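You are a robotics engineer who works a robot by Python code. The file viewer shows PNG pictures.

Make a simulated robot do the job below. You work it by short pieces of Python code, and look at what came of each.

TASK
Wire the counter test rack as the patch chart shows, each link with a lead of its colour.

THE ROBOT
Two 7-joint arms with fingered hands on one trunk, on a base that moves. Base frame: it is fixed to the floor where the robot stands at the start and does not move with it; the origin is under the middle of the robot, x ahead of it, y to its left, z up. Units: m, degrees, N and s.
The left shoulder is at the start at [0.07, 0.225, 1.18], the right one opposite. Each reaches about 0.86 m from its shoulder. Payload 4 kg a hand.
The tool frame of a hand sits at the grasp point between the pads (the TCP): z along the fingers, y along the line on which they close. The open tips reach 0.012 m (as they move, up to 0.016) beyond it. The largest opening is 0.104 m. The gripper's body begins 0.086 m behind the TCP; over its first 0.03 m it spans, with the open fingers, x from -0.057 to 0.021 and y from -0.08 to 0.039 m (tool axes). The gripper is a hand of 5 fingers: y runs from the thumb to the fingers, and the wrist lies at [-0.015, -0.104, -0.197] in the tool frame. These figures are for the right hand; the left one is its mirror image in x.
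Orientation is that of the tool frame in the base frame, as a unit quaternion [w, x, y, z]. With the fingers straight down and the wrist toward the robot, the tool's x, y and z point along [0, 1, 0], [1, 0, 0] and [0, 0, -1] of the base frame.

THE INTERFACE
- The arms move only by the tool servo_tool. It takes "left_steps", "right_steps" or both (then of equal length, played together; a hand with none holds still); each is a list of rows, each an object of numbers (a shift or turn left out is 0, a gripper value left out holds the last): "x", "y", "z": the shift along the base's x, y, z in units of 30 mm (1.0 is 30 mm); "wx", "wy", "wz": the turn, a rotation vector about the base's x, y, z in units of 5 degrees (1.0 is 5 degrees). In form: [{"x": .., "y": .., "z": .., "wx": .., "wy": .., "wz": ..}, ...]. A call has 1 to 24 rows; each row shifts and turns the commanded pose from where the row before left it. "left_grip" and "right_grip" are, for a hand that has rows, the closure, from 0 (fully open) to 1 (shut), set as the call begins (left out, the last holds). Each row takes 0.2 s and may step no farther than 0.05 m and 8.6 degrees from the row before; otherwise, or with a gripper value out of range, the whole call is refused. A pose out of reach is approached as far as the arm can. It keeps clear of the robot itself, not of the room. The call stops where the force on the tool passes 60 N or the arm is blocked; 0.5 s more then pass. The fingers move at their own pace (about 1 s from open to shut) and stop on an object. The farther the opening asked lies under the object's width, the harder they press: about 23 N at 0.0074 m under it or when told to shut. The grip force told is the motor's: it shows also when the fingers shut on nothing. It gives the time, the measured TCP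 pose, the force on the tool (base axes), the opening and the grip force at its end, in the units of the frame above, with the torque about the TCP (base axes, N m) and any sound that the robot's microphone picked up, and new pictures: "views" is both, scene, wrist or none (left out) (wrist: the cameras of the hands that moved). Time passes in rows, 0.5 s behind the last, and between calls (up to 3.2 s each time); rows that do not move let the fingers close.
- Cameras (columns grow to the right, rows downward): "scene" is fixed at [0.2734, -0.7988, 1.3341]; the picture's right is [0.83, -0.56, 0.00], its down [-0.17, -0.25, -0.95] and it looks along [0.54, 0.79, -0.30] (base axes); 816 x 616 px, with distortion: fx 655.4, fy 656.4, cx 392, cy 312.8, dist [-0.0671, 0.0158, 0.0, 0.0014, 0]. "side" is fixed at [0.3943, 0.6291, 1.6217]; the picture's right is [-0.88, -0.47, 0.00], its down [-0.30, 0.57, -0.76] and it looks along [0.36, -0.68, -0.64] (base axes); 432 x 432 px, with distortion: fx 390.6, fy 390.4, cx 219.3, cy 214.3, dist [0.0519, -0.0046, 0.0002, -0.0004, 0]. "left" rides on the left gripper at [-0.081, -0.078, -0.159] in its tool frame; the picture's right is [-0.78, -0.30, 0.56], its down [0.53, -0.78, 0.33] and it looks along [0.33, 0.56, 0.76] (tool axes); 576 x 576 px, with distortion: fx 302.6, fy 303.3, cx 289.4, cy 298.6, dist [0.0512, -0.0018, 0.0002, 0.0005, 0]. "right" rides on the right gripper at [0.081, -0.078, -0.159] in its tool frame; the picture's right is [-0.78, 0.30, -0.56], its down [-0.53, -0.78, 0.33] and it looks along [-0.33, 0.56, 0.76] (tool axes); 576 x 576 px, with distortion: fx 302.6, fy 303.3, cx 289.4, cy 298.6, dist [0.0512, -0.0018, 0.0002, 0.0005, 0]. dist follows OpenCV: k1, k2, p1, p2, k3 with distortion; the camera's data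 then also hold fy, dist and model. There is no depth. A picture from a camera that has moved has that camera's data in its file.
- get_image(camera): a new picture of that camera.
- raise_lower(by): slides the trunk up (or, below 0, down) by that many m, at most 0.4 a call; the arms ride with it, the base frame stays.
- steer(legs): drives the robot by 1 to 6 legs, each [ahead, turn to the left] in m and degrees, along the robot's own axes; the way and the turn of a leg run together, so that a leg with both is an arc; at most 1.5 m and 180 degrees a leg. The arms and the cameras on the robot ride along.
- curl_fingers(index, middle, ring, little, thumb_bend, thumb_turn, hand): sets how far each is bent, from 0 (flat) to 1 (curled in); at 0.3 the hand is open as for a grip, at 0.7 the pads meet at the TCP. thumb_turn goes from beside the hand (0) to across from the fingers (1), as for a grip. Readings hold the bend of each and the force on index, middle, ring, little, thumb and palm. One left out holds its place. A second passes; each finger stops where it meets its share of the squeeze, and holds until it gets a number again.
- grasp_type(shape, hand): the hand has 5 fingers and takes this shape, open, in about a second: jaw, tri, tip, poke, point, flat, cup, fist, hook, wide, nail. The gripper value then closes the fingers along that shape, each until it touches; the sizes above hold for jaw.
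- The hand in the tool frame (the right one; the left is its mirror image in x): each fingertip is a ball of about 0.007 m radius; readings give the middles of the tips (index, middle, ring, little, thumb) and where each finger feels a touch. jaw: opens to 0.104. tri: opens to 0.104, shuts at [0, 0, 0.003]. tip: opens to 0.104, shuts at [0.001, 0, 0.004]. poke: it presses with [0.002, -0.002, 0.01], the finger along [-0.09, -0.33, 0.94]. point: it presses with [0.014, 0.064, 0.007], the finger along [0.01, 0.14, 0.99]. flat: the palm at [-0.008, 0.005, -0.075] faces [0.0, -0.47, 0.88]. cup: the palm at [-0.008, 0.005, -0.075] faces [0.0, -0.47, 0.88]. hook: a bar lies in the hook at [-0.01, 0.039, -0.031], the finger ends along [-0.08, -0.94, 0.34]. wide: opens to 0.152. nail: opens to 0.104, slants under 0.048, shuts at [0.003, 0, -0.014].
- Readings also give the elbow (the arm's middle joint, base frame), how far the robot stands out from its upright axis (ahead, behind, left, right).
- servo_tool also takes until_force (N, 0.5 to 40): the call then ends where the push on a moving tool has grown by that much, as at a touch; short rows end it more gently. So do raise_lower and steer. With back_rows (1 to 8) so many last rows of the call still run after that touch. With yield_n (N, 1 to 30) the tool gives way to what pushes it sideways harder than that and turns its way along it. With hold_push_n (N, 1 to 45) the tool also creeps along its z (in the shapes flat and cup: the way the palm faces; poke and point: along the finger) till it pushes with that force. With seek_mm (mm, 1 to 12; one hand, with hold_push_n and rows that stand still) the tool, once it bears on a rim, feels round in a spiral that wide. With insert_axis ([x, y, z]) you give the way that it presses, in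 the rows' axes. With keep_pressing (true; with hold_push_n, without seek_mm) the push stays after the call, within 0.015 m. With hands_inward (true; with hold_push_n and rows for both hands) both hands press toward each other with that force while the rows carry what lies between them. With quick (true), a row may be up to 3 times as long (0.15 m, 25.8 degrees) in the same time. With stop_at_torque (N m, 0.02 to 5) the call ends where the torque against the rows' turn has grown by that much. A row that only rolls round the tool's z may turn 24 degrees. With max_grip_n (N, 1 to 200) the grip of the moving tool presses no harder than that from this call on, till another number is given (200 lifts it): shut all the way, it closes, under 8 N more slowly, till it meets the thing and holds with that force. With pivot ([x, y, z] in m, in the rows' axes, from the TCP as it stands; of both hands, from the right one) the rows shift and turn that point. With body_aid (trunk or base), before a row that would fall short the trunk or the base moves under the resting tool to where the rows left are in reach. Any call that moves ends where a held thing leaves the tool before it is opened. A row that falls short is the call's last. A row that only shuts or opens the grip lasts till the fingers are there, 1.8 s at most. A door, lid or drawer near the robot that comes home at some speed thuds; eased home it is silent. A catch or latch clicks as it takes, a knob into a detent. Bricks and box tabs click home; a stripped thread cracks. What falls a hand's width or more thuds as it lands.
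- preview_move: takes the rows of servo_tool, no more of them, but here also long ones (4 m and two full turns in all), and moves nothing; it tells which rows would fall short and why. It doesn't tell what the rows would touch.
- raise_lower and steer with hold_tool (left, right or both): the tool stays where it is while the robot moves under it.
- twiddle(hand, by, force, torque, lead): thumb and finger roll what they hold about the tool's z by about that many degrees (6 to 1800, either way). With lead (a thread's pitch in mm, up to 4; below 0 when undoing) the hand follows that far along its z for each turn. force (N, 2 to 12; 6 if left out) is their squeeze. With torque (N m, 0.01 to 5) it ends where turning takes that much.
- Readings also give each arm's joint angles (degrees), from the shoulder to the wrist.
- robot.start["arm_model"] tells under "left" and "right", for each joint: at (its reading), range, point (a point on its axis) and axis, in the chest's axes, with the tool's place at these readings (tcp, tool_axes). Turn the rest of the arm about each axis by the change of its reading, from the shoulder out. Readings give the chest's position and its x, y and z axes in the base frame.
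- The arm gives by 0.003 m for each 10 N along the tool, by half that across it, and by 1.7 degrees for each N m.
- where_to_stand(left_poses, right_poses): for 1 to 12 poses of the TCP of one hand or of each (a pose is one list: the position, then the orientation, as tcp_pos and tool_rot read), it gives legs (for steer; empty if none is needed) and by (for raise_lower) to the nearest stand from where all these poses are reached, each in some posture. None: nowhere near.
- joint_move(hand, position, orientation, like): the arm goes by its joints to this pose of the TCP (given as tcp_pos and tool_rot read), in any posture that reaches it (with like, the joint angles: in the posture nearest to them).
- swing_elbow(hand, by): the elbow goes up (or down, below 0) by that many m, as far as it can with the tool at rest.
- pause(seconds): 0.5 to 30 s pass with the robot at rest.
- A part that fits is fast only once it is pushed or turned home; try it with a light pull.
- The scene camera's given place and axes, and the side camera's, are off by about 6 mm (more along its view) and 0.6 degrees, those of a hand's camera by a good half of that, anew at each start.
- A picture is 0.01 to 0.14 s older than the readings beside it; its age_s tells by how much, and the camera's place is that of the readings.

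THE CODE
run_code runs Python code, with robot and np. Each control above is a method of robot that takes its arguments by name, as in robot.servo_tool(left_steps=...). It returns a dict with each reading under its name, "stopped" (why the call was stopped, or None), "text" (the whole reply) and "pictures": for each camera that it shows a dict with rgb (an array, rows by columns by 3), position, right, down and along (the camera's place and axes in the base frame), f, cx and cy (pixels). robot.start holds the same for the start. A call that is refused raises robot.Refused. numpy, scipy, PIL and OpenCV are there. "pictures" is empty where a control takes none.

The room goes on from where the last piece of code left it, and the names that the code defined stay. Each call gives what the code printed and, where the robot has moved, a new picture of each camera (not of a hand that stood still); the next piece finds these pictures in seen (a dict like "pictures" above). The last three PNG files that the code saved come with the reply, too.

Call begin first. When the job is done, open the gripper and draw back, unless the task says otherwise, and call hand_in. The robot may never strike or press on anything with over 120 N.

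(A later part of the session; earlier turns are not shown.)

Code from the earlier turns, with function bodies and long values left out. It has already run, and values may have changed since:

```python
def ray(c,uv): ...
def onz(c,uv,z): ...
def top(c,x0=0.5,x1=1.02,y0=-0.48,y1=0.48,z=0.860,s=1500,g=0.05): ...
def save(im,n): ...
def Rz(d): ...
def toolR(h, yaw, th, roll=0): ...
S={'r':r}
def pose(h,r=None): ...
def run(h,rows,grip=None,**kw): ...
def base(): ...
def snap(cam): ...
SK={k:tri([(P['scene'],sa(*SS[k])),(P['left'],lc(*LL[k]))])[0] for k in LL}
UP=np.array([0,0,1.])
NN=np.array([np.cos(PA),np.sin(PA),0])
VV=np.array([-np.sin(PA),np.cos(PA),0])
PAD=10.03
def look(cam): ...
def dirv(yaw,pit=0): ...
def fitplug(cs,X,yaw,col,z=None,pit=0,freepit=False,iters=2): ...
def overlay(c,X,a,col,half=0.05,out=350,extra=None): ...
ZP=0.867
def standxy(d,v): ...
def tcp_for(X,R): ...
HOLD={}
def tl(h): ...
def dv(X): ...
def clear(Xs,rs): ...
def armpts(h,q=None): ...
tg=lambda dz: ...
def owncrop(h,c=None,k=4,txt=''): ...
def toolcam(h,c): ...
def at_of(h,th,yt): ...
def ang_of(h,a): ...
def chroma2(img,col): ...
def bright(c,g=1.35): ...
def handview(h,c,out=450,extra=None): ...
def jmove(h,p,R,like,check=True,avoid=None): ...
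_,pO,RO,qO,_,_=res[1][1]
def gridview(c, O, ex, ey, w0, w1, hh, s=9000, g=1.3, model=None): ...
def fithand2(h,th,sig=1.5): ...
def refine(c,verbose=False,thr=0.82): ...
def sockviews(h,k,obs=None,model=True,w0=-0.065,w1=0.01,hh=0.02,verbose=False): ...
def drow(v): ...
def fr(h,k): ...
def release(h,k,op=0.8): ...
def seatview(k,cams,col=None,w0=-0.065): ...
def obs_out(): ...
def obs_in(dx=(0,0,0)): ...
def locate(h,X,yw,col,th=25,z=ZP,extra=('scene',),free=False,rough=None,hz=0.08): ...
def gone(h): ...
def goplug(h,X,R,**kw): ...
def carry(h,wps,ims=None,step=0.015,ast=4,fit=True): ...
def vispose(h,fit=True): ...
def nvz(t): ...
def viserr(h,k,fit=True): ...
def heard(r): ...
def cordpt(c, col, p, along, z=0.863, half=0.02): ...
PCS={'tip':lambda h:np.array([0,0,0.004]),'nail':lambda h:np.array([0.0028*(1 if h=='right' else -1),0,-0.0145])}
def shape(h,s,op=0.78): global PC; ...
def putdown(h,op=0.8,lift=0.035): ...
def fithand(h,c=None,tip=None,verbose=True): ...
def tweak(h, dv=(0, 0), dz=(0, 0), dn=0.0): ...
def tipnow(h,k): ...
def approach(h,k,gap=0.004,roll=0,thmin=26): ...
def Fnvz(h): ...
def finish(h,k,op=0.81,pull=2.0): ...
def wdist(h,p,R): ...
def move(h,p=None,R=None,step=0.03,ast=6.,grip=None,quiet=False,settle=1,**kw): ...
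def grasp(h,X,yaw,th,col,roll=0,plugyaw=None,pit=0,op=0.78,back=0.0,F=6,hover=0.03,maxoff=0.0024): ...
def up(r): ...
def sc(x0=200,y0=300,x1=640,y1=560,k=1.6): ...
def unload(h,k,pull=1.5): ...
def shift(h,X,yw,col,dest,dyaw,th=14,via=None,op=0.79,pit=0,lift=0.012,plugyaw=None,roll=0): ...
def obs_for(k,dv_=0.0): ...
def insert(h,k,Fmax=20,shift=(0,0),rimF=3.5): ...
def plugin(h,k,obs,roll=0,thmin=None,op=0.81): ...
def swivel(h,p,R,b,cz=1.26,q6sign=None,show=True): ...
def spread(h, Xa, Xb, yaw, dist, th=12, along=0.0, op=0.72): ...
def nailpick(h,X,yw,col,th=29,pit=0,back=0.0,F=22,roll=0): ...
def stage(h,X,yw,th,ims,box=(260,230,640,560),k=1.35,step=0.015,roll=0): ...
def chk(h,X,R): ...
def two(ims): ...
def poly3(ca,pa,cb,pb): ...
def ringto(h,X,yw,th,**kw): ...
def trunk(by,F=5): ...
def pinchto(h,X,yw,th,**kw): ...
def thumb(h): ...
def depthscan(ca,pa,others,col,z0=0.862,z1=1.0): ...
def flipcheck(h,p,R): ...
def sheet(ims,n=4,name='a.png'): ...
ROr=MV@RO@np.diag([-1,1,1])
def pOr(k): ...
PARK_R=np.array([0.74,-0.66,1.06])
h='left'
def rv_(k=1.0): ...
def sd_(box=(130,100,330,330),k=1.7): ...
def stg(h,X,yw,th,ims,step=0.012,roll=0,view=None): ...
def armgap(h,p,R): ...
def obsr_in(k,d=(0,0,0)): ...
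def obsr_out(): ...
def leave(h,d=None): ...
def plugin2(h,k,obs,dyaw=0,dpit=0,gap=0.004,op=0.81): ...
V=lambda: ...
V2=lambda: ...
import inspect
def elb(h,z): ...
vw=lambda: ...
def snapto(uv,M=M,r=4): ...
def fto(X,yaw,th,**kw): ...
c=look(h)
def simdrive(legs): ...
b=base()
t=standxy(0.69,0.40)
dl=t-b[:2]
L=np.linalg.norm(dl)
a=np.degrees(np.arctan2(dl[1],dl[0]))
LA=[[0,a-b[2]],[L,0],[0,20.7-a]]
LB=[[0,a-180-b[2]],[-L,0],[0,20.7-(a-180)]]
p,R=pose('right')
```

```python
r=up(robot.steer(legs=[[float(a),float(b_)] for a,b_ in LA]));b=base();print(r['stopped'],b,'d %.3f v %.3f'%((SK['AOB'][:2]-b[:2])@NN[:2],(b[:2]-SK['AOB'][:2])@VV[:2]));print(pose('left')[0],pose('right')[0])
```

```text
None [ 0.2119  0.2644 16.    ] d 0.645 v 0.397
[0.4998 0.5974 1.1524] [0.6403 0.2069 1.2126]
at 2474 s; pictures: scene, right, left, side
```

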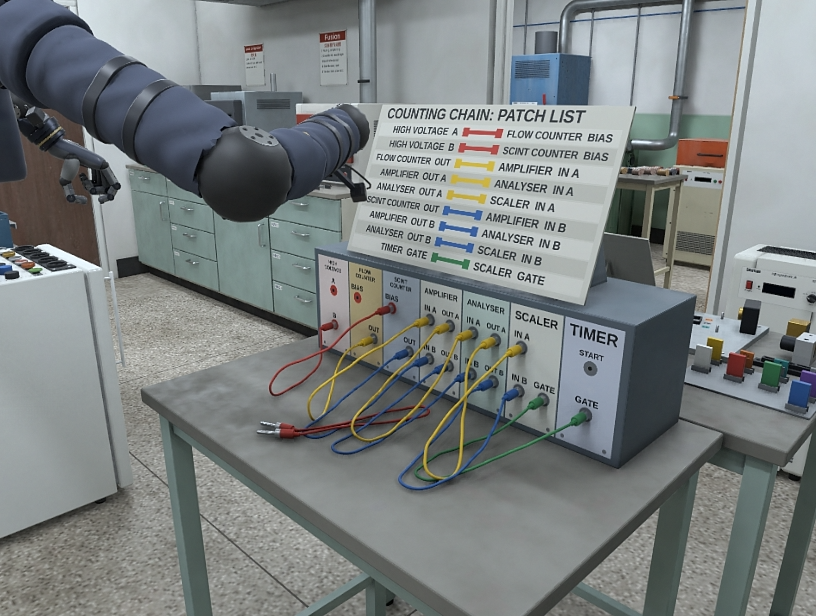

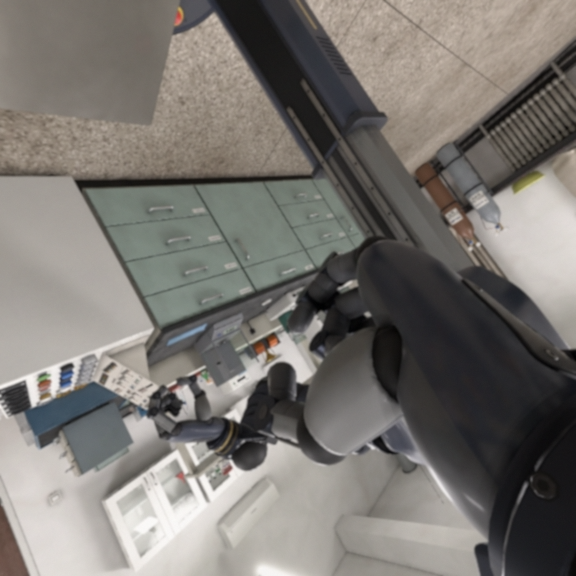

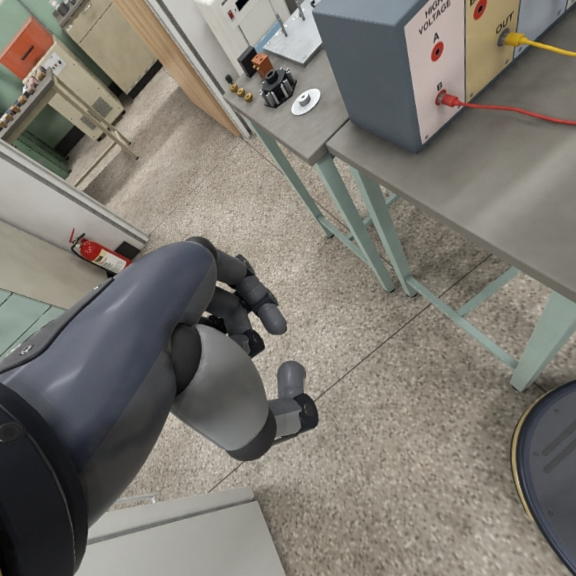

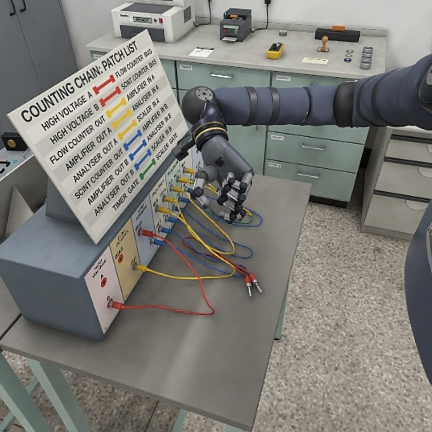

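```python
cs_=look('scene');B0=np.ravel(onz(cs_,np.array([118.,490.]),0.0));B1=np.ravel(onz(cs_,np.array([2.,540.]),0.0));d_=np.ravel(ray(cs_,np.array([101.,270.])));t=np.linalg.norm((B0-cs_['position'])[:2])/np.linalg.norm(d_[:2]);print(B0,B1,cs_['position']+d_*t)
r=up(robot.steer(legs=[[-0.045,0],[0,4.5]]));b=base();print(r['stopped'],b,'d %.3f v %.3f'%((SK['AOB'][:2]-b[:2])@NN[:2],(b[:2]-SK['AOB'][:2])@VV[:2]))
for kk in ('FB','HVA'):
    v=(SK[kk]-SK['AOB'])@VV;p=pO+VV*(v-0.062)+UP*(SK[kk][2]-0.925)*0.7-NN*0.025;print(kk,p,wdist('left',p,RO))
    for cz in (1.33,1.40):
        o=swivel('left',p,RO,b,cz=cz,q6sign=-1,show=False);print('  obs',cz,[(round(float(e),2),np.round(q).astype(int).tolist()) for e,q in o[::2]])
        R=toolR('right',PAD,27);pp=tcp_for(SK[kk]-NN*0.05,R);o=swivel('right',pp,R,b,cz=cz,q6sign=-1,show=False);print('  ins',cz,[(round(float(e),2),np.round(q).astype(int).tolist()) for e,q in o[::2]])
```

```text
[0.5905 1.4701 0.    ] [0.1962 1.3728 0.    ] [0.6416 1.4624 0.8241]
None [ 0.1677  0.2504 21.    ] d 0.691 v 0.391
FB [0.6713 0.3722 1.0012] 0.6206249734714839
  obs 1.33 [(1.08, [38, 1, -23, 61, 80, -102, 155]), (1.14, [53, 17, -64, 61, 118, -79, 151]), (1.21, [68, 20, -95, 61, 147, -68, 140])]
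  ins 1.33 [(1.05, [27, -13, 4, 87, -55, -91, 98]), (1.18, [58, 33, -73, 87, 24, -108, 155]), (1.28, [80, 33, -107, 87, 48, -96, 172])]
  obs 1.4 [(1.15, [38, 0, -25, 47, 78, -97, 142]), (1.19, [50, 11, -65, 47, 117, -80, 140]), (1.24, [61, 13, -94, 47, 146, -72, 132])]
  ins 1.4 [(1.13, [25, -20, 15, 78, -63, -76, 102]), (1.24, [57, 30, -83, 78, 26, -98, 162]), (1.31, [74, 29, -111, 78, 46, -89, 175])]
HVA [0.6591 0.4411 1.0012] 0.6243992958770571
  obs 1.33 [(1.09, [39, 8, -22, 60, 85, -106, 151]), (1.16, [54, 24, -65, 60, 123, -84, 146]), (1.22, [69, 26, -97, 60, 150, -74, 135])]
  ins 1.33 [(1.07, [30, -21, 2, 79, -62, -91, 104]), (1.17, [59, 22, -74, 79, 22, -111, 157]), (1.25, [76, 23, -101, 79, 46, -102, 171])]
  obs 1.4 [(1.16, [40, 6, -25, 45, 82, -101, 138]), (1.21, [51, 17, -67, 45, 121, -86, 134]), (1.25, [62, 19, -96, 45, 148, -78, 127])]
  ins 1.4 [(1.13, [27, -20, 5, 70, -63, -83, 113]), (1.21, [53, 19, -75, 70, 18, -103, 158]), (1.26, [65, 20, -95, 70, 36, -98, 169])]
at 2476 s; pictures: scene, right, left, side
```

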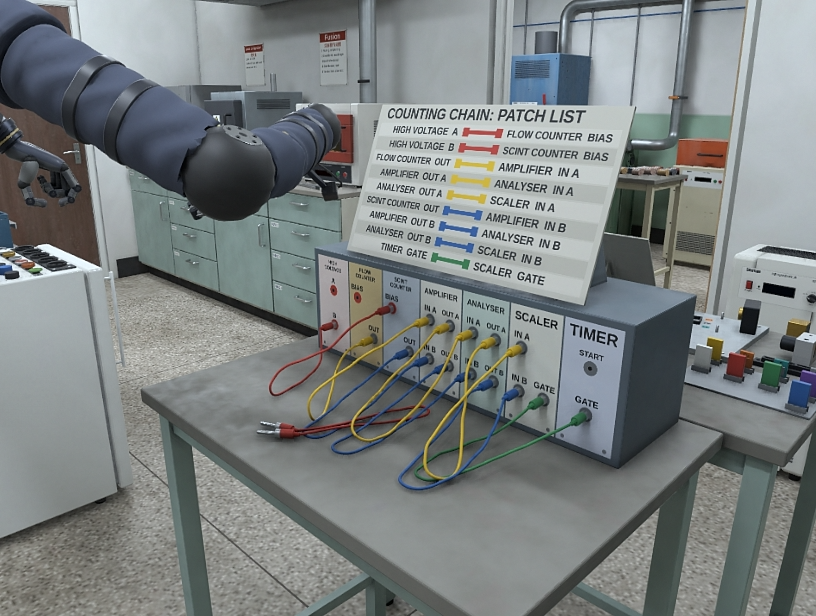

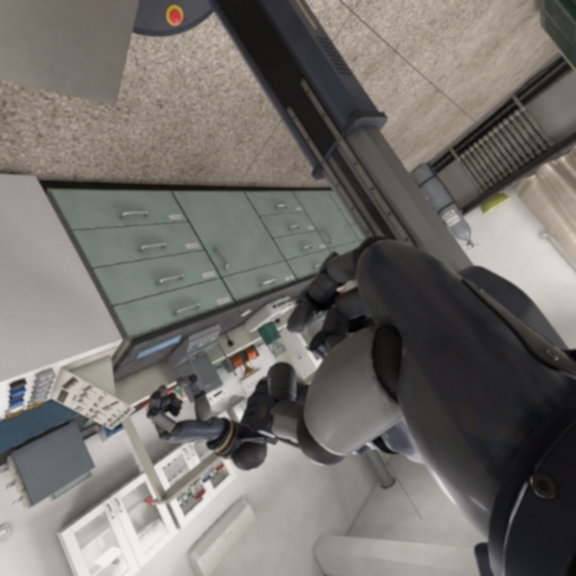

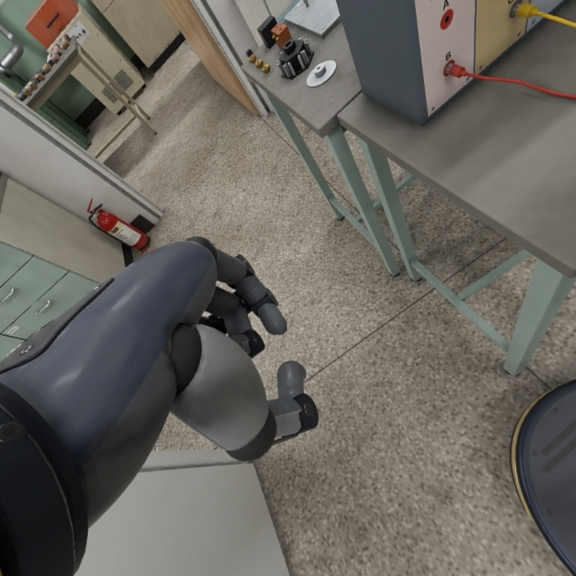

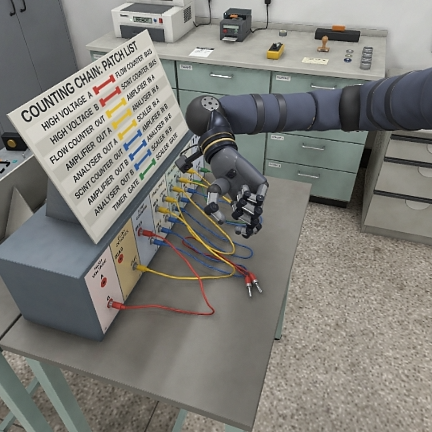

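```python
PARK_L=np.array([0.58,0.60,1.17])
print(wdist('left',PARK_L,RO));r=jmove('left',PARK_L,RO,[50,50,-60,85,135,-90,145],avoid=armpts('right'))
h='right';R=toolR(h,125,15);p=np.array([0.66,0.02,1.10]);o=swivel(h,p,R,base(),cz=1.43,q6sign=-1);print(wdist(h,p,R))
r=jmove(h,p,R,[45,70,-60,110,70,-45,20],avoid=armpts('left'))
```

```text
0.554412245344046
jmove ik True [ 56.  45. -62.  67. 131. -98. 143.] clear 0.322 other 0.338
left [0.5807, 0.5999, 1.1697] [56.1, 45.6, -61.5, 68.2, 130.8, -98.1, 143.2]
      elb 1.37 [120, 108, -140, 117, 89, -38, -4]
      elb 1.38 [115, 106, -137, 117, 91, -36, -4]
      elb 1.40 [105, 104, -130, 117, 93, -32, -4]
      elb 1.44 [65, 100, -97, 117, 100, -23, -6]
      elb 1.50 [6, 105, -48, 117, 125, -10, -24]
      elb 1.54 [-15, 112, -35, 117, -157, -7, -97]
0.36787029549377753
jmove ik True [ 31. 101. -67. 117. 109. -17. -12.] clear 0.166 other 0.342
right [0.6605, 0.02, 1.0998] [29.6, 101.3, -66.0, 117.4, 108.6, -16.7, -11.1]
at 2483 s; pictures: scene, right, left, side
```

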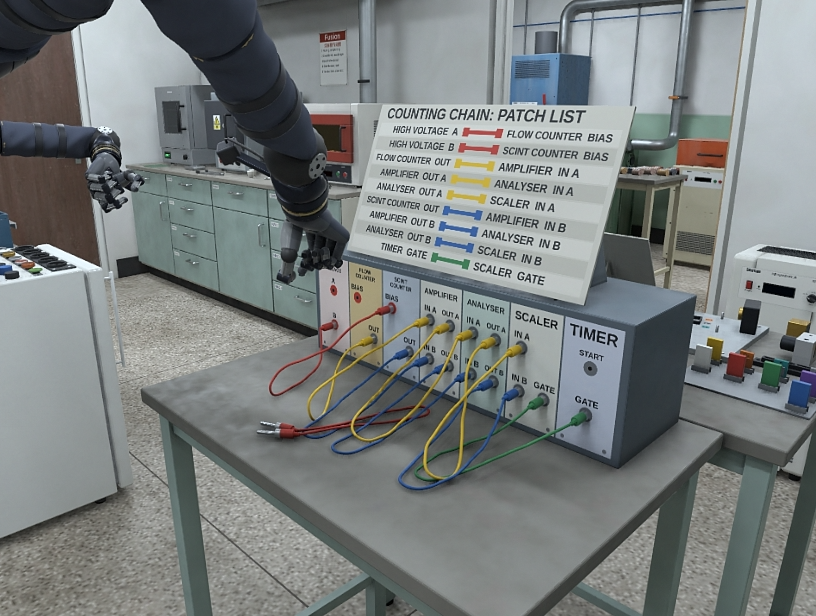

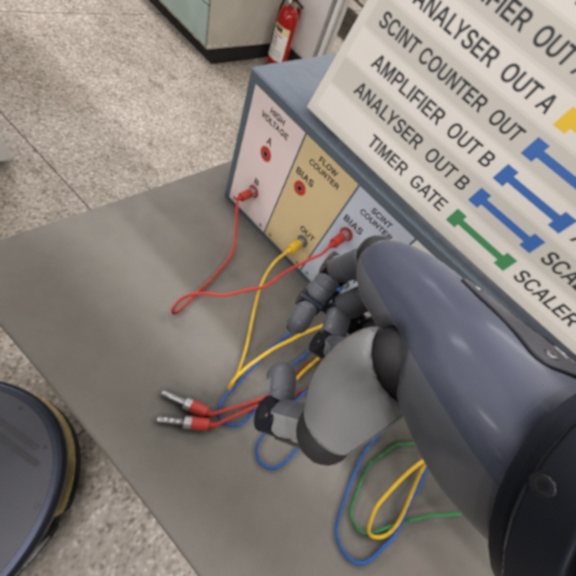

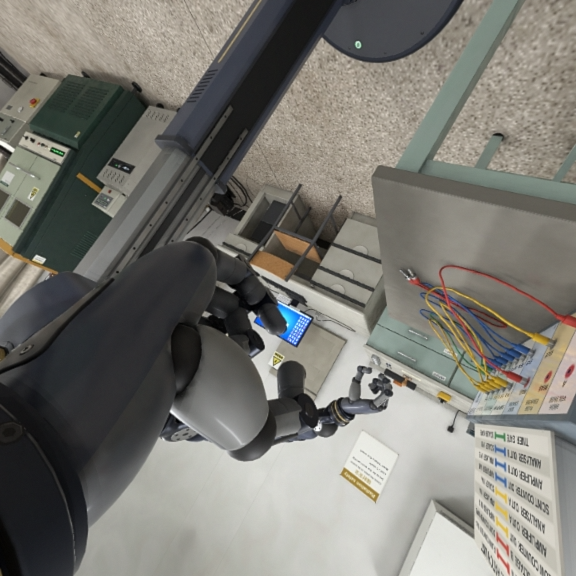

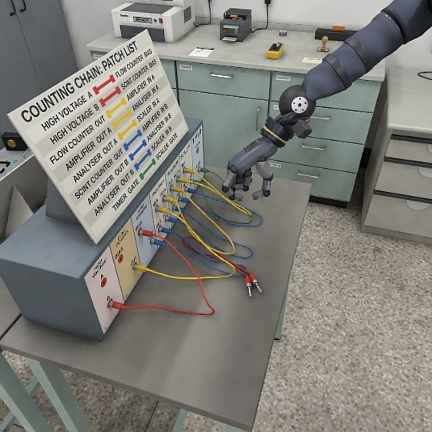

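```python
trunk(-0.10);shape(h,'tip');print(S['r']['chest position'],S['r'][h+'_joint angles'])
for yaw,th in ((126,14),(143,14),(143,27),(100,27),(60,27)):
    R=toolR(h,yaw,th);p=tcp_for(np.array([0.64,0.04,ZP]),R);o=swivel(h,p,R,base(),cz=1.33,q6sign=-1,show=False);print(yaw,th,round(wdist(h,p,R),3),[(round(float(e),2),np.round(q).astype(int).tolist()) for e,q in o[::2]])
c=refine(look(h),True);save(top(c,0.53,0.92,-0.12,0.40,s=2200),'a.png')
```

```text
[0.1673, 0.2507, 1.3285] [30.2, 101.1, -66.5, 117.2, 108.6, -16.8, -11.2]
126 14 0.413 [(1.3, [70, 84, -125, 107, -4, -2, 94]), (1.31, [77, 83, -132, 107, -29, -2, 119]), (1.31, [80, 83, -135, 107, -37, -3, 127])]
143 14 0.44 [(1.26, [5, 81, -49, 100, 119, -22, -48]), (1.3, [65, 82, -116, 100, 145, -15, -68]), (1.31, [84, 80, -139, 100, 164, -13, -83])]
143 27 0.484 [(1.24, [7, 76, -46, 89, 135, -38, -58]), (1.28, [60, 78, -111, 89, 163, -31, -77]), (1.3, [81, 75, -138, 89, 179, -30, -89])]
100 27 0.405 [(1.22, [-40, 69, -4, 109, 42, -11, 54]), (1.31, [82, 83, -145, 109, -60, -20, 176]), (1.31, [82, 83, -145, 109, -60, -20, 176])]
60 27 0.349 [(1.06, [-34, 18, 14, 121, 6, -47, 64]), (1.26, [40, 78, -105, 121, -18, -59, 162]), (1.28, [75, 72, -144, 121, -19, -62, 173])]
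refine right ['HVA', 'FB'] [ 0.3  0.1 -0.1] [ 0.01 -0.   -0.03] before 0.42 after 0.11
at 2493 s; pictures: scene, right, left, side, a.png
```

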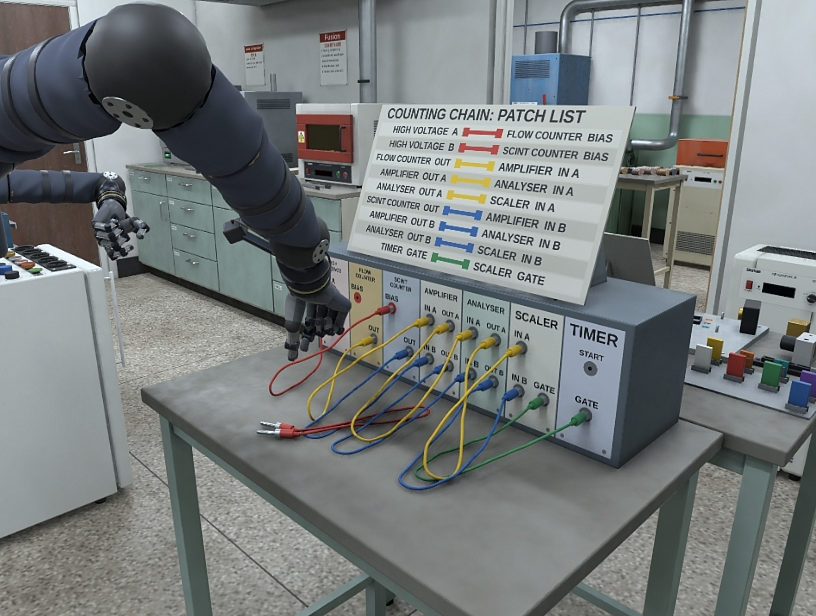

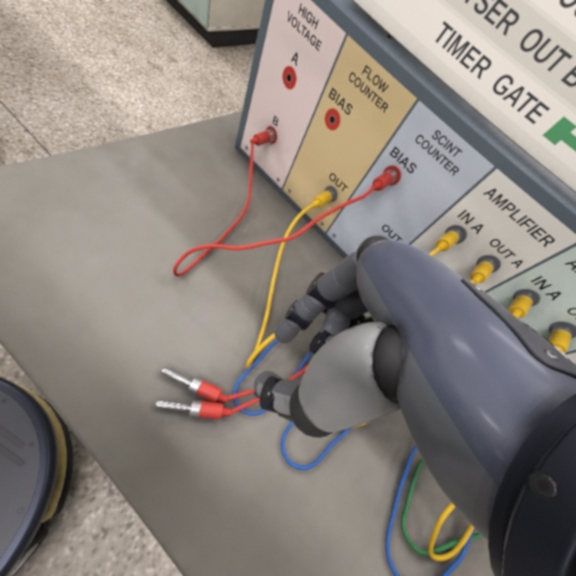

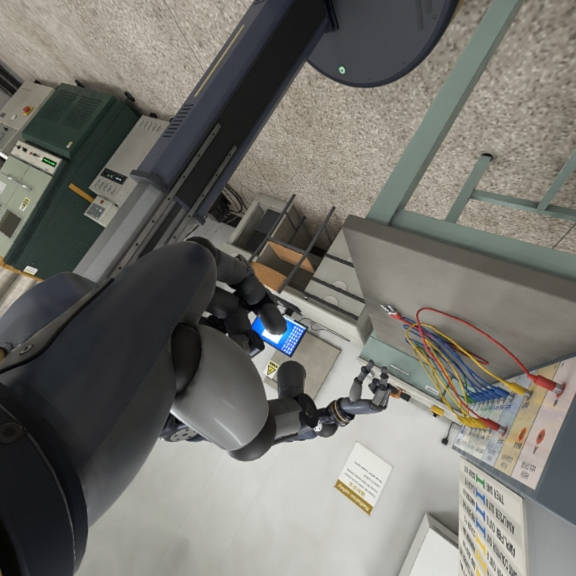

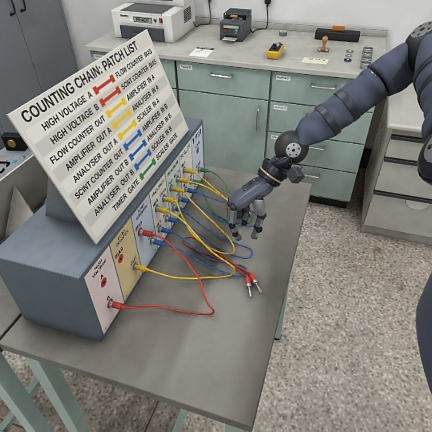

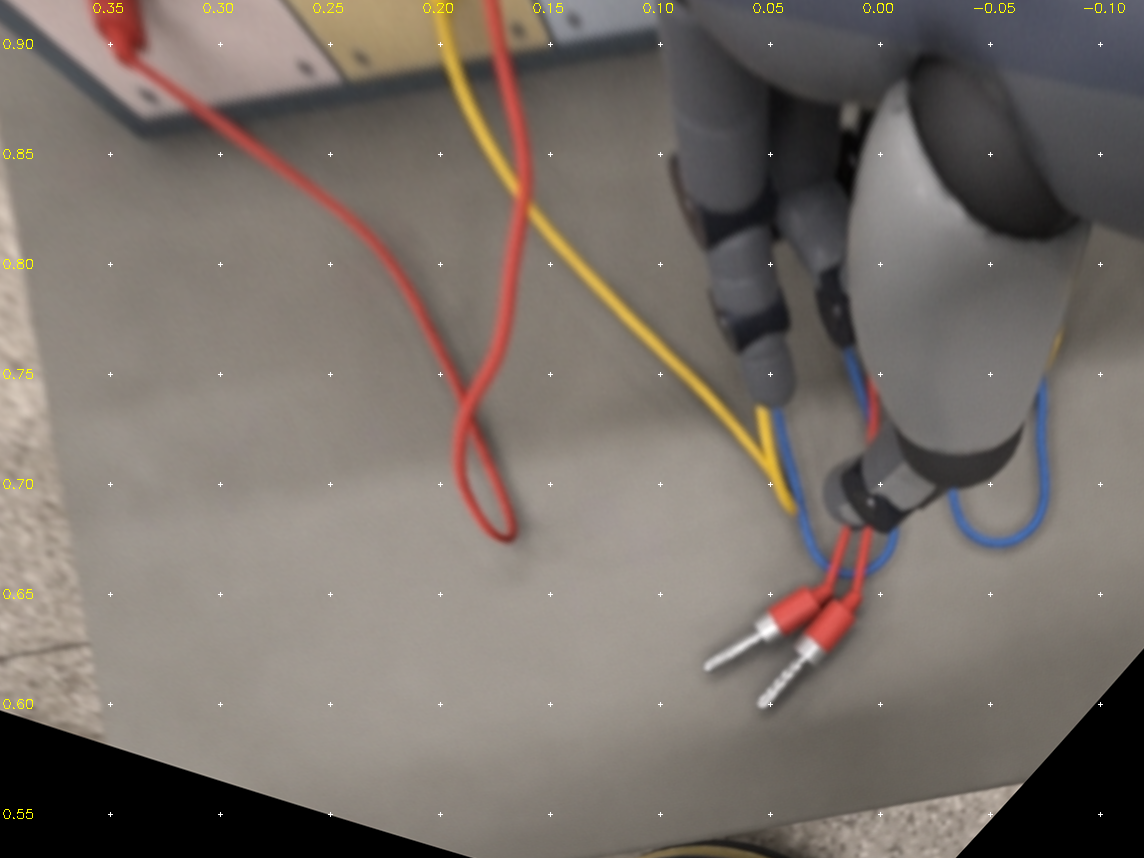

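```python
move(h,[0.665,0.0,0.955],toolR(h,122,14));elb(h,1.19)
c=refine(look(h),True);cs_=look('scene')
Xa,ya,_,e1=fitplug([c],[0.639,0.037,ZP],120,'red',z=ZP);Xb,yb,_,e2=fitplug([c],[0.631,0.022,ZP],139,'red',z=ZP);print(Xa,ya,e1,Xb,yb,e2)
sheet([overlay(bright(c,1.15),Xa,dirv(ya),'red',half=0.07,out=420),overlay(bright(c,1.15),Xb,dirv(yb),'red',half=0.07,out=420),overlay(bright(cs_,1.15),Xa,dirv(ya),'red',half=0.07,out=420)],3)
for s in (0.022,0.028,0.034,0.04):
    u=Xa+dirv(ya)*s-Xb;print(s,np.round(np.cross(dirv(yb),u)[2],4),np.round(u@dirv(yb),4))
```

```text
right at [ 0.6639 -0.0019  0.9525] err 3.3mm 0.5deg F [0.0, 0.1, -0.2] q [30, 97, -73, 112, 113, -10, -19] elb z 1.35
elbow [0.3832, -0.2547, 1.2897] [109, 103, -141, 112, 94, -25, -8]
refine: only 1
[0.64   0.036  0.8671] 101.8058436977796 0.45521761255603593 [0.6347 0.0239 0.8671] 143.1991250759604 0.35144050300396323
0.022 -0.0274 0.0196
0.028 -0.0314 0.0241
0.034 -0.0353 0.0286
0.04 -0.0393 0.0331
at 2496 s; pictures: scene, right, side, a.png
```

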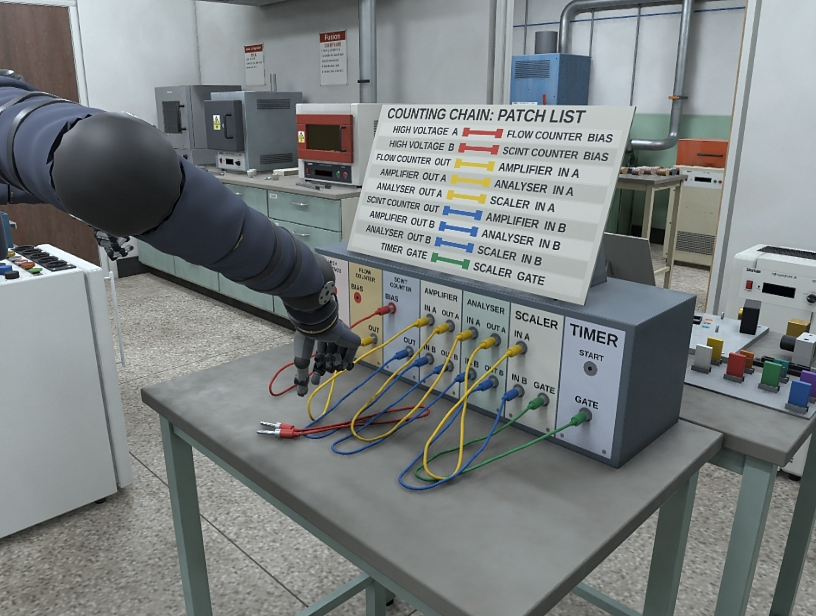

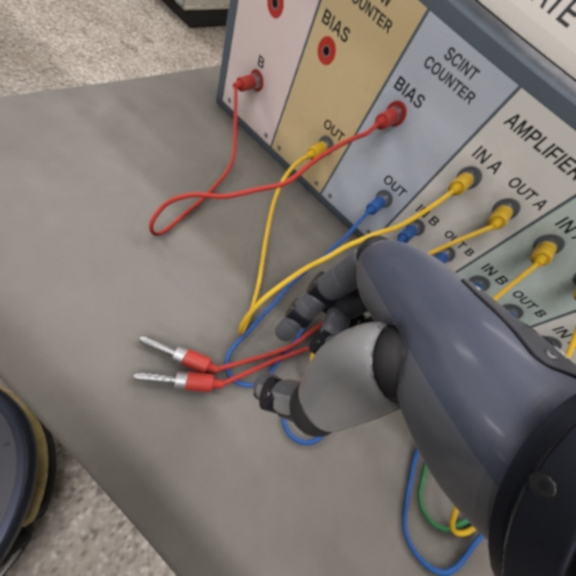

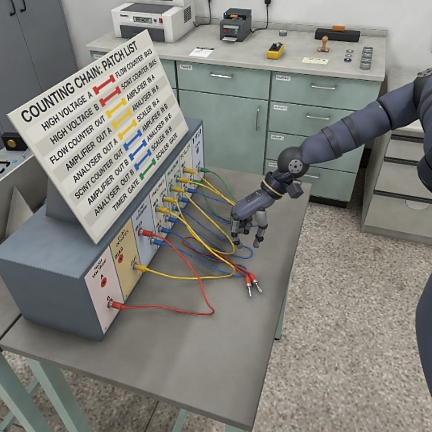

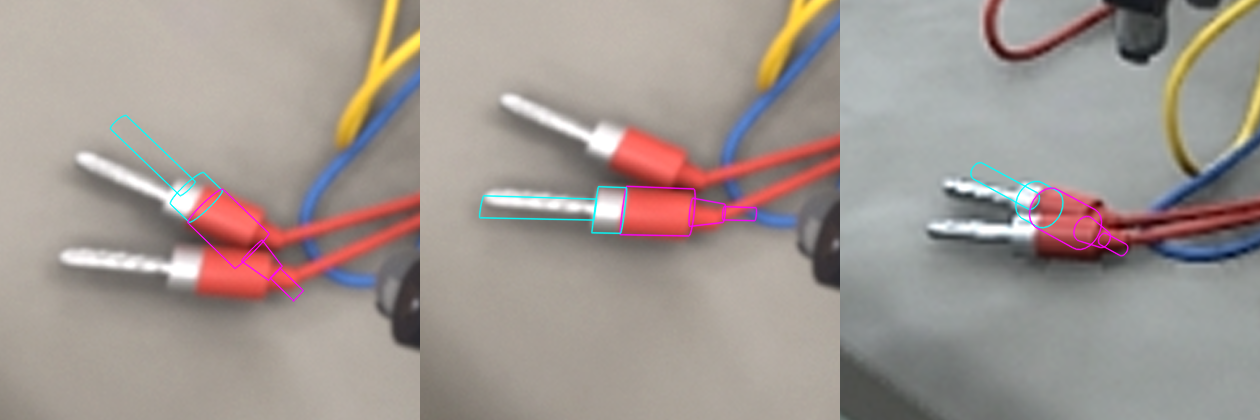

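```python
def byhand(c,tip,body):
    T=np.ravel(onz(c,np.array(tip,float),ZP));B=np.ravel(onz(c,np.array(body,float),ZP));u=T-B;print('len %.4f'%np.linalg.norm(u));return B,np.degrees(np.arctan2(u[1],u[0]))
Xa,ya=byhand(c,(139.5,338.7),(197,361.5));Xb,yb=byhand(c,(134.5,376),(200,381.7));print(Xa,ya,Xb,yb)
sheet([overlay(bright(c,1.15),Xa,dirv(ya),'red',half=0.07,out=420),overlay(bright(c,1.15),Xb,dirv(yb),'red',half=0.07,out=420),overlay(bright(cs_,1.15),Xa,dirv(ya),'red',half=0.07,out=420)],3)
for s in (0.014,0.022,0.028,0.034,0.04):
    u=Xa+dirv(ya)*s-Xb;print(s,np.round(np.cross(dirv(yb),u)[2],4),np.round(u@dirv(yb),4))
```

```text
len 0.0478
len 0.0472
[0.6413 0.0383 0.867 ] 123.59458169083736 [0.6347 0.023  0.867 ] 139.57613996422182
0.014 -0.0197 0.0184
0.022 -0.0219 0.026
0.028 -0.0236 0.0318
0.034 -0.0252 0.0376
0.04 -0.0269 0.0433
at 2496 s; pictures: a.png
```

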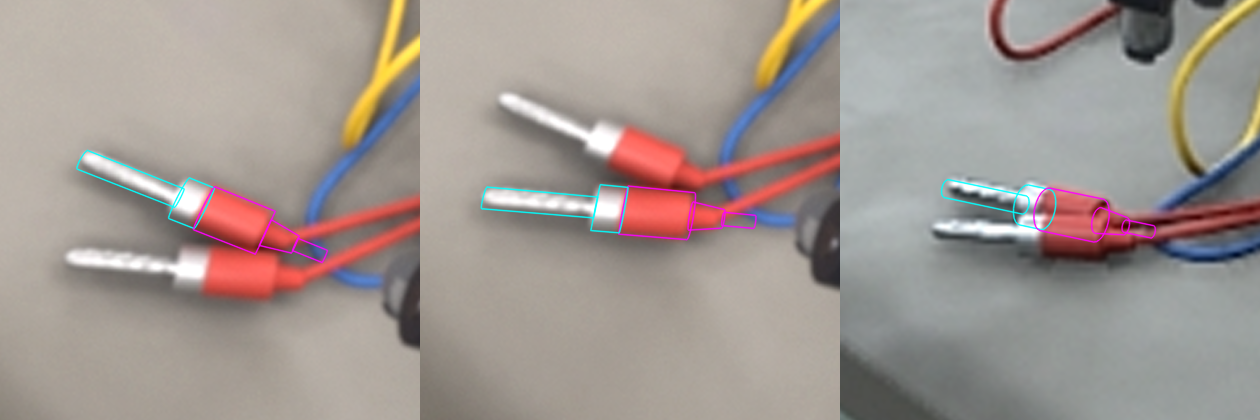

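```python
ok=grasp(h,Xa,ya,14,'red',op=0.885,back=-0.028,F=5,maxoff=0.003);print(ok,S['r'][h+'_joint angles'])
sheet([owncrop(h,snap(h)),sc(200,360,400,480,2.5)],2)
```

```text
pinch-aim mm [-1.9 -0.   2.1]
t 2503.7 gap 13.8 gF 0.1 ff [0.0, 0.1, 0.0, 0.0, 5.5] F [-0.37, -0.83, 4.99] tips [1.3, 13.2, 4.1] [-0.1, -14.6, 3.1] touch ['--', [-5.8, -16.4, 10.5]]
t 2505.4 gap 0.1 gF 5.5 ff [4.6, 0.1, 0.0, 0.1, 6.8] F [-1.18, -1.04, 5.76] tips [0.7, 5.9, 4.5] [0.6, -7.7, 3.9] touch [[-0.5, 2.3, 5.9], [-0.7, -3.9, 6.3]]
th 14.1 off 2.3
False [68.5, 83.1, -124.2, 111.9, -12.5, -9.2, 104.1]
at 2505 s; pictures: scene, right, side, a.png
```

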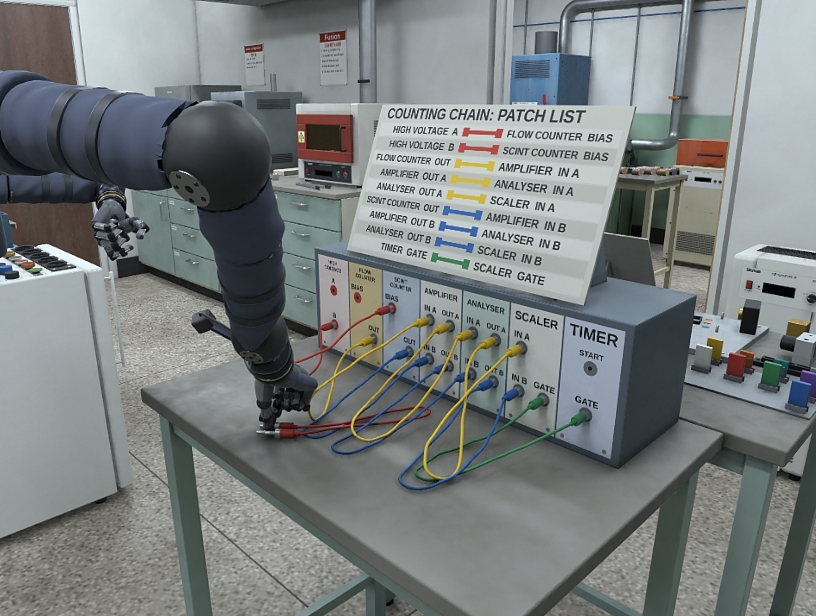

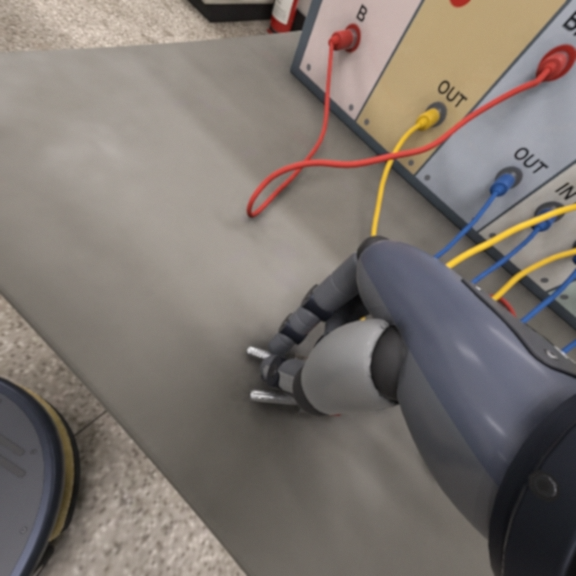

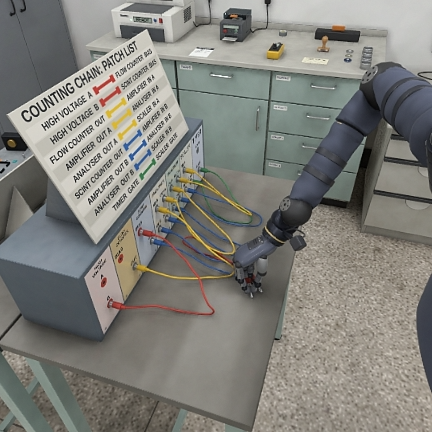

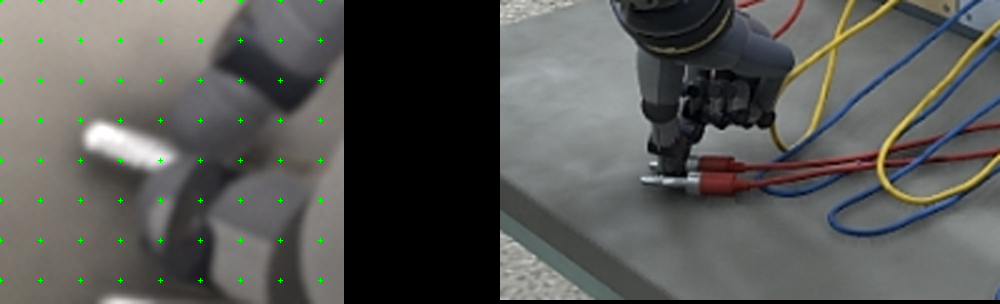

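```python
PT=PCS['tip'](h)
def dragto(P,yaw,th=14):
    R=toolR(h,yaw,th);r=move(h,np.array(P)-R@PT,R,step=0.008,ast=4,until_force=4);tl(h);return r
P0=Xa+dirv(ya)*0.028
run(h,[drow(UP*0.002)]*2+[{}]);tl(h)
r=dragto([P0[0]-0.022,P0[1]+0.048,0.8725],112)
sheet([owncrop(h,snap(h)),sc(160,340,440,480,2.2)],2)
```

```text
t 2506.2 gap 0.1 gF 4.9 ff [0.0, 0.0, 0.0, 0.0, 0.0] F [-1.1, 0.5, 1.8] tips [1.8, 2.5, 3.4] [0.4, -4.8, 1.8] touch ['--', '--']
STOPPED: stopped in row 5 (right hand): the held thing left the tool; the commanded pose is now the measured one
right at [0.6147 0.0833 0.8763] err 27.5mm 5.3deg F [0.3, 0.5, -0.6] q [66, 81, -122, 117, -12, -20, 108] elb z 1.29
t 2508.4 gap 0.1 gF 3.4 ff [0.0, 0.0, 0.0, 0.0, 0.0] F [0.3, 0.5, -0.6] tips [2.2, 3.8, 4.3] [0.2, -4.0, 3.2] touch ['--', '--']
at 2508 s; pictures: scene, right, side, a.png
```

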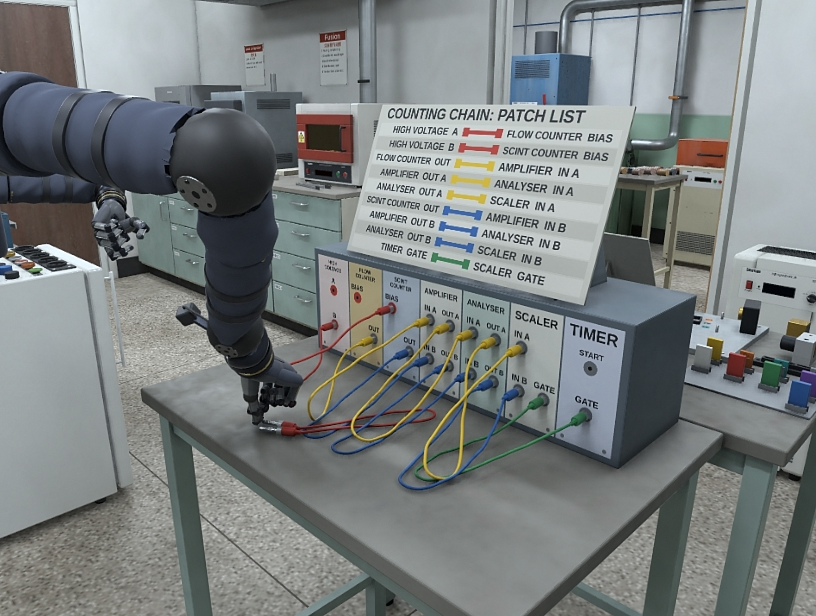

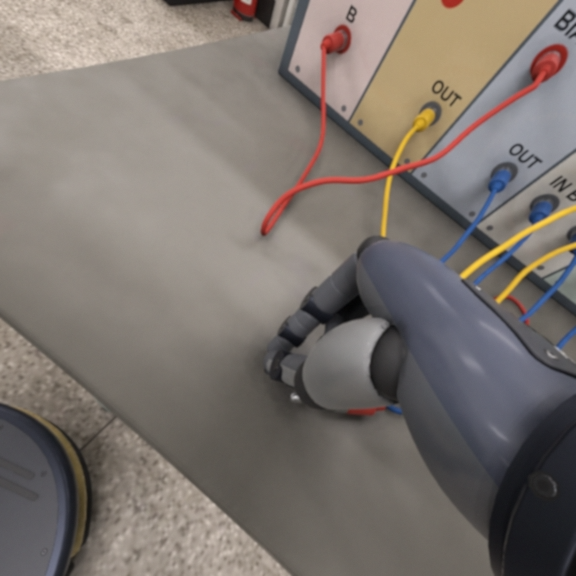

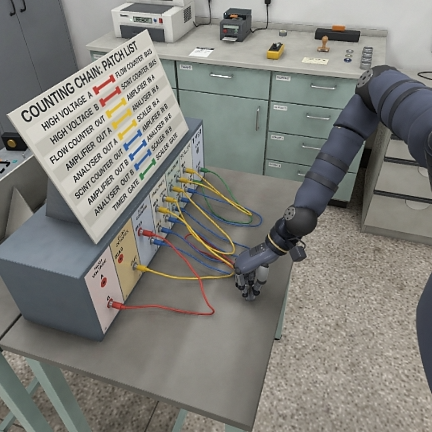

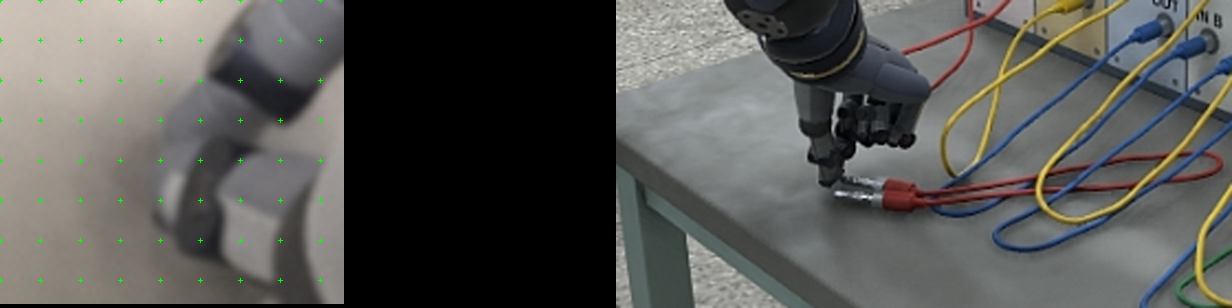

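```python
HOLD.pop(h,None);run(h,[drow(UP*0.01)]*3,grip=0.78)
move(h,[0.66,-0.005,0.945],toolR(h,122,14))
c=refine(look(h),True);save(top(c,0.56,0.76,-0.06,0.16,s=4000,g=0.02),'a.png')
```

```text
right at [ 0.6581 -0.0066  0.9445] err 2.5mm 0.2deg F [0.3, -0.7, 0.1] q [68, 97, -110, 111, 105, -13, -15] elb z 1.34
refine: only 1
at 2511 s; pictures: scene, right, side, a.png
```

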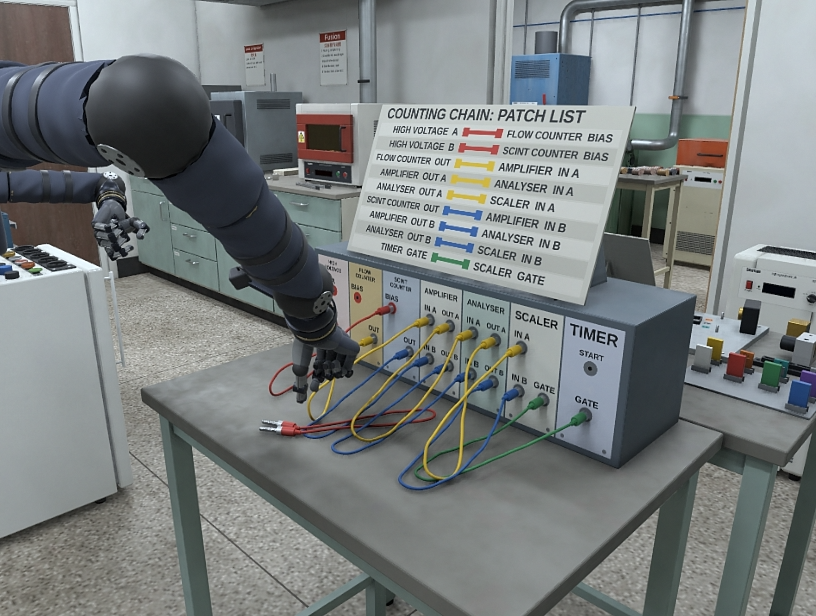

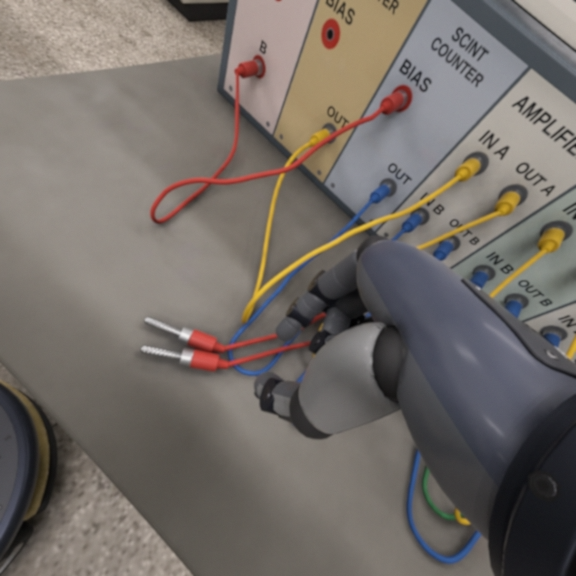

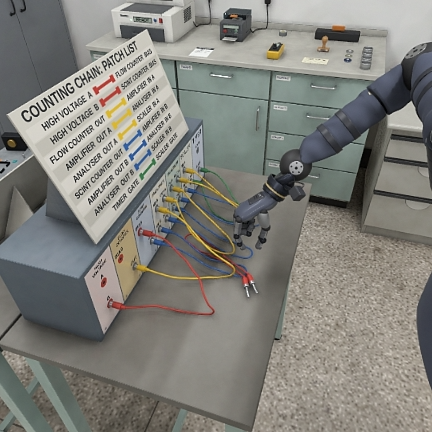

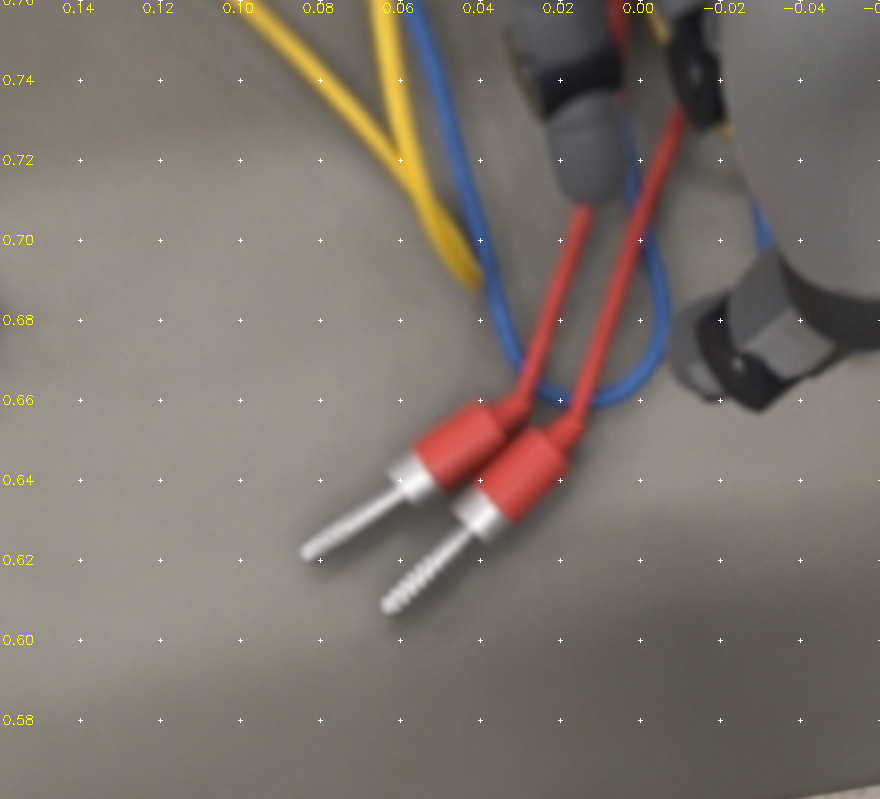

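```python
Xa,ya=byhand(c,(145.5,319),(202,340.3));Xb,yb=byhand(c,(141.5,348.3),(205.5,360.5));print(Xa,ya,Xb,yb)
Xn=spread(h,Xb,Xa,129,0.032,th=14,along=0.003);print(Xn)
move(h,[0.655,-0.005,0.945],toolR(h,122,14),grip=0.78)
c=refine(look(h),True);save(top(c,0.54,0.76,-0.06,0.16,s=4000,g=0.02),'a.png')
```

```text
len 0.0463
len 0.0476
[0.6468 0.0432 0.867 ] 125.33889964422154 [0.6402 0.0274 0.867 ] 134.82093701891094
finger 0 sep 15.1 touch z 0.8753
t 2524.9 gap 31.0 gF 0.1 ff [0.0, 0.0, 0.0, 0.0, 0.0] F [0.4, 0.3, -0.1] tips [-0.3, 21.3, 4.2] [0.3, -23.3, 3.0] touch ['--', '--']
[0.6153 0.0073 0.867 ]
right at [ 0.6556 -0.0073  0.9437] err 2.7mm 0.2deg F [0.8, -0.7, -1.1] q [48, 97, -92, 112, 110, -11, -18] elb z 1.34
refine: only 1
at 2527 s; pictures: scene, right, side, a.png
```

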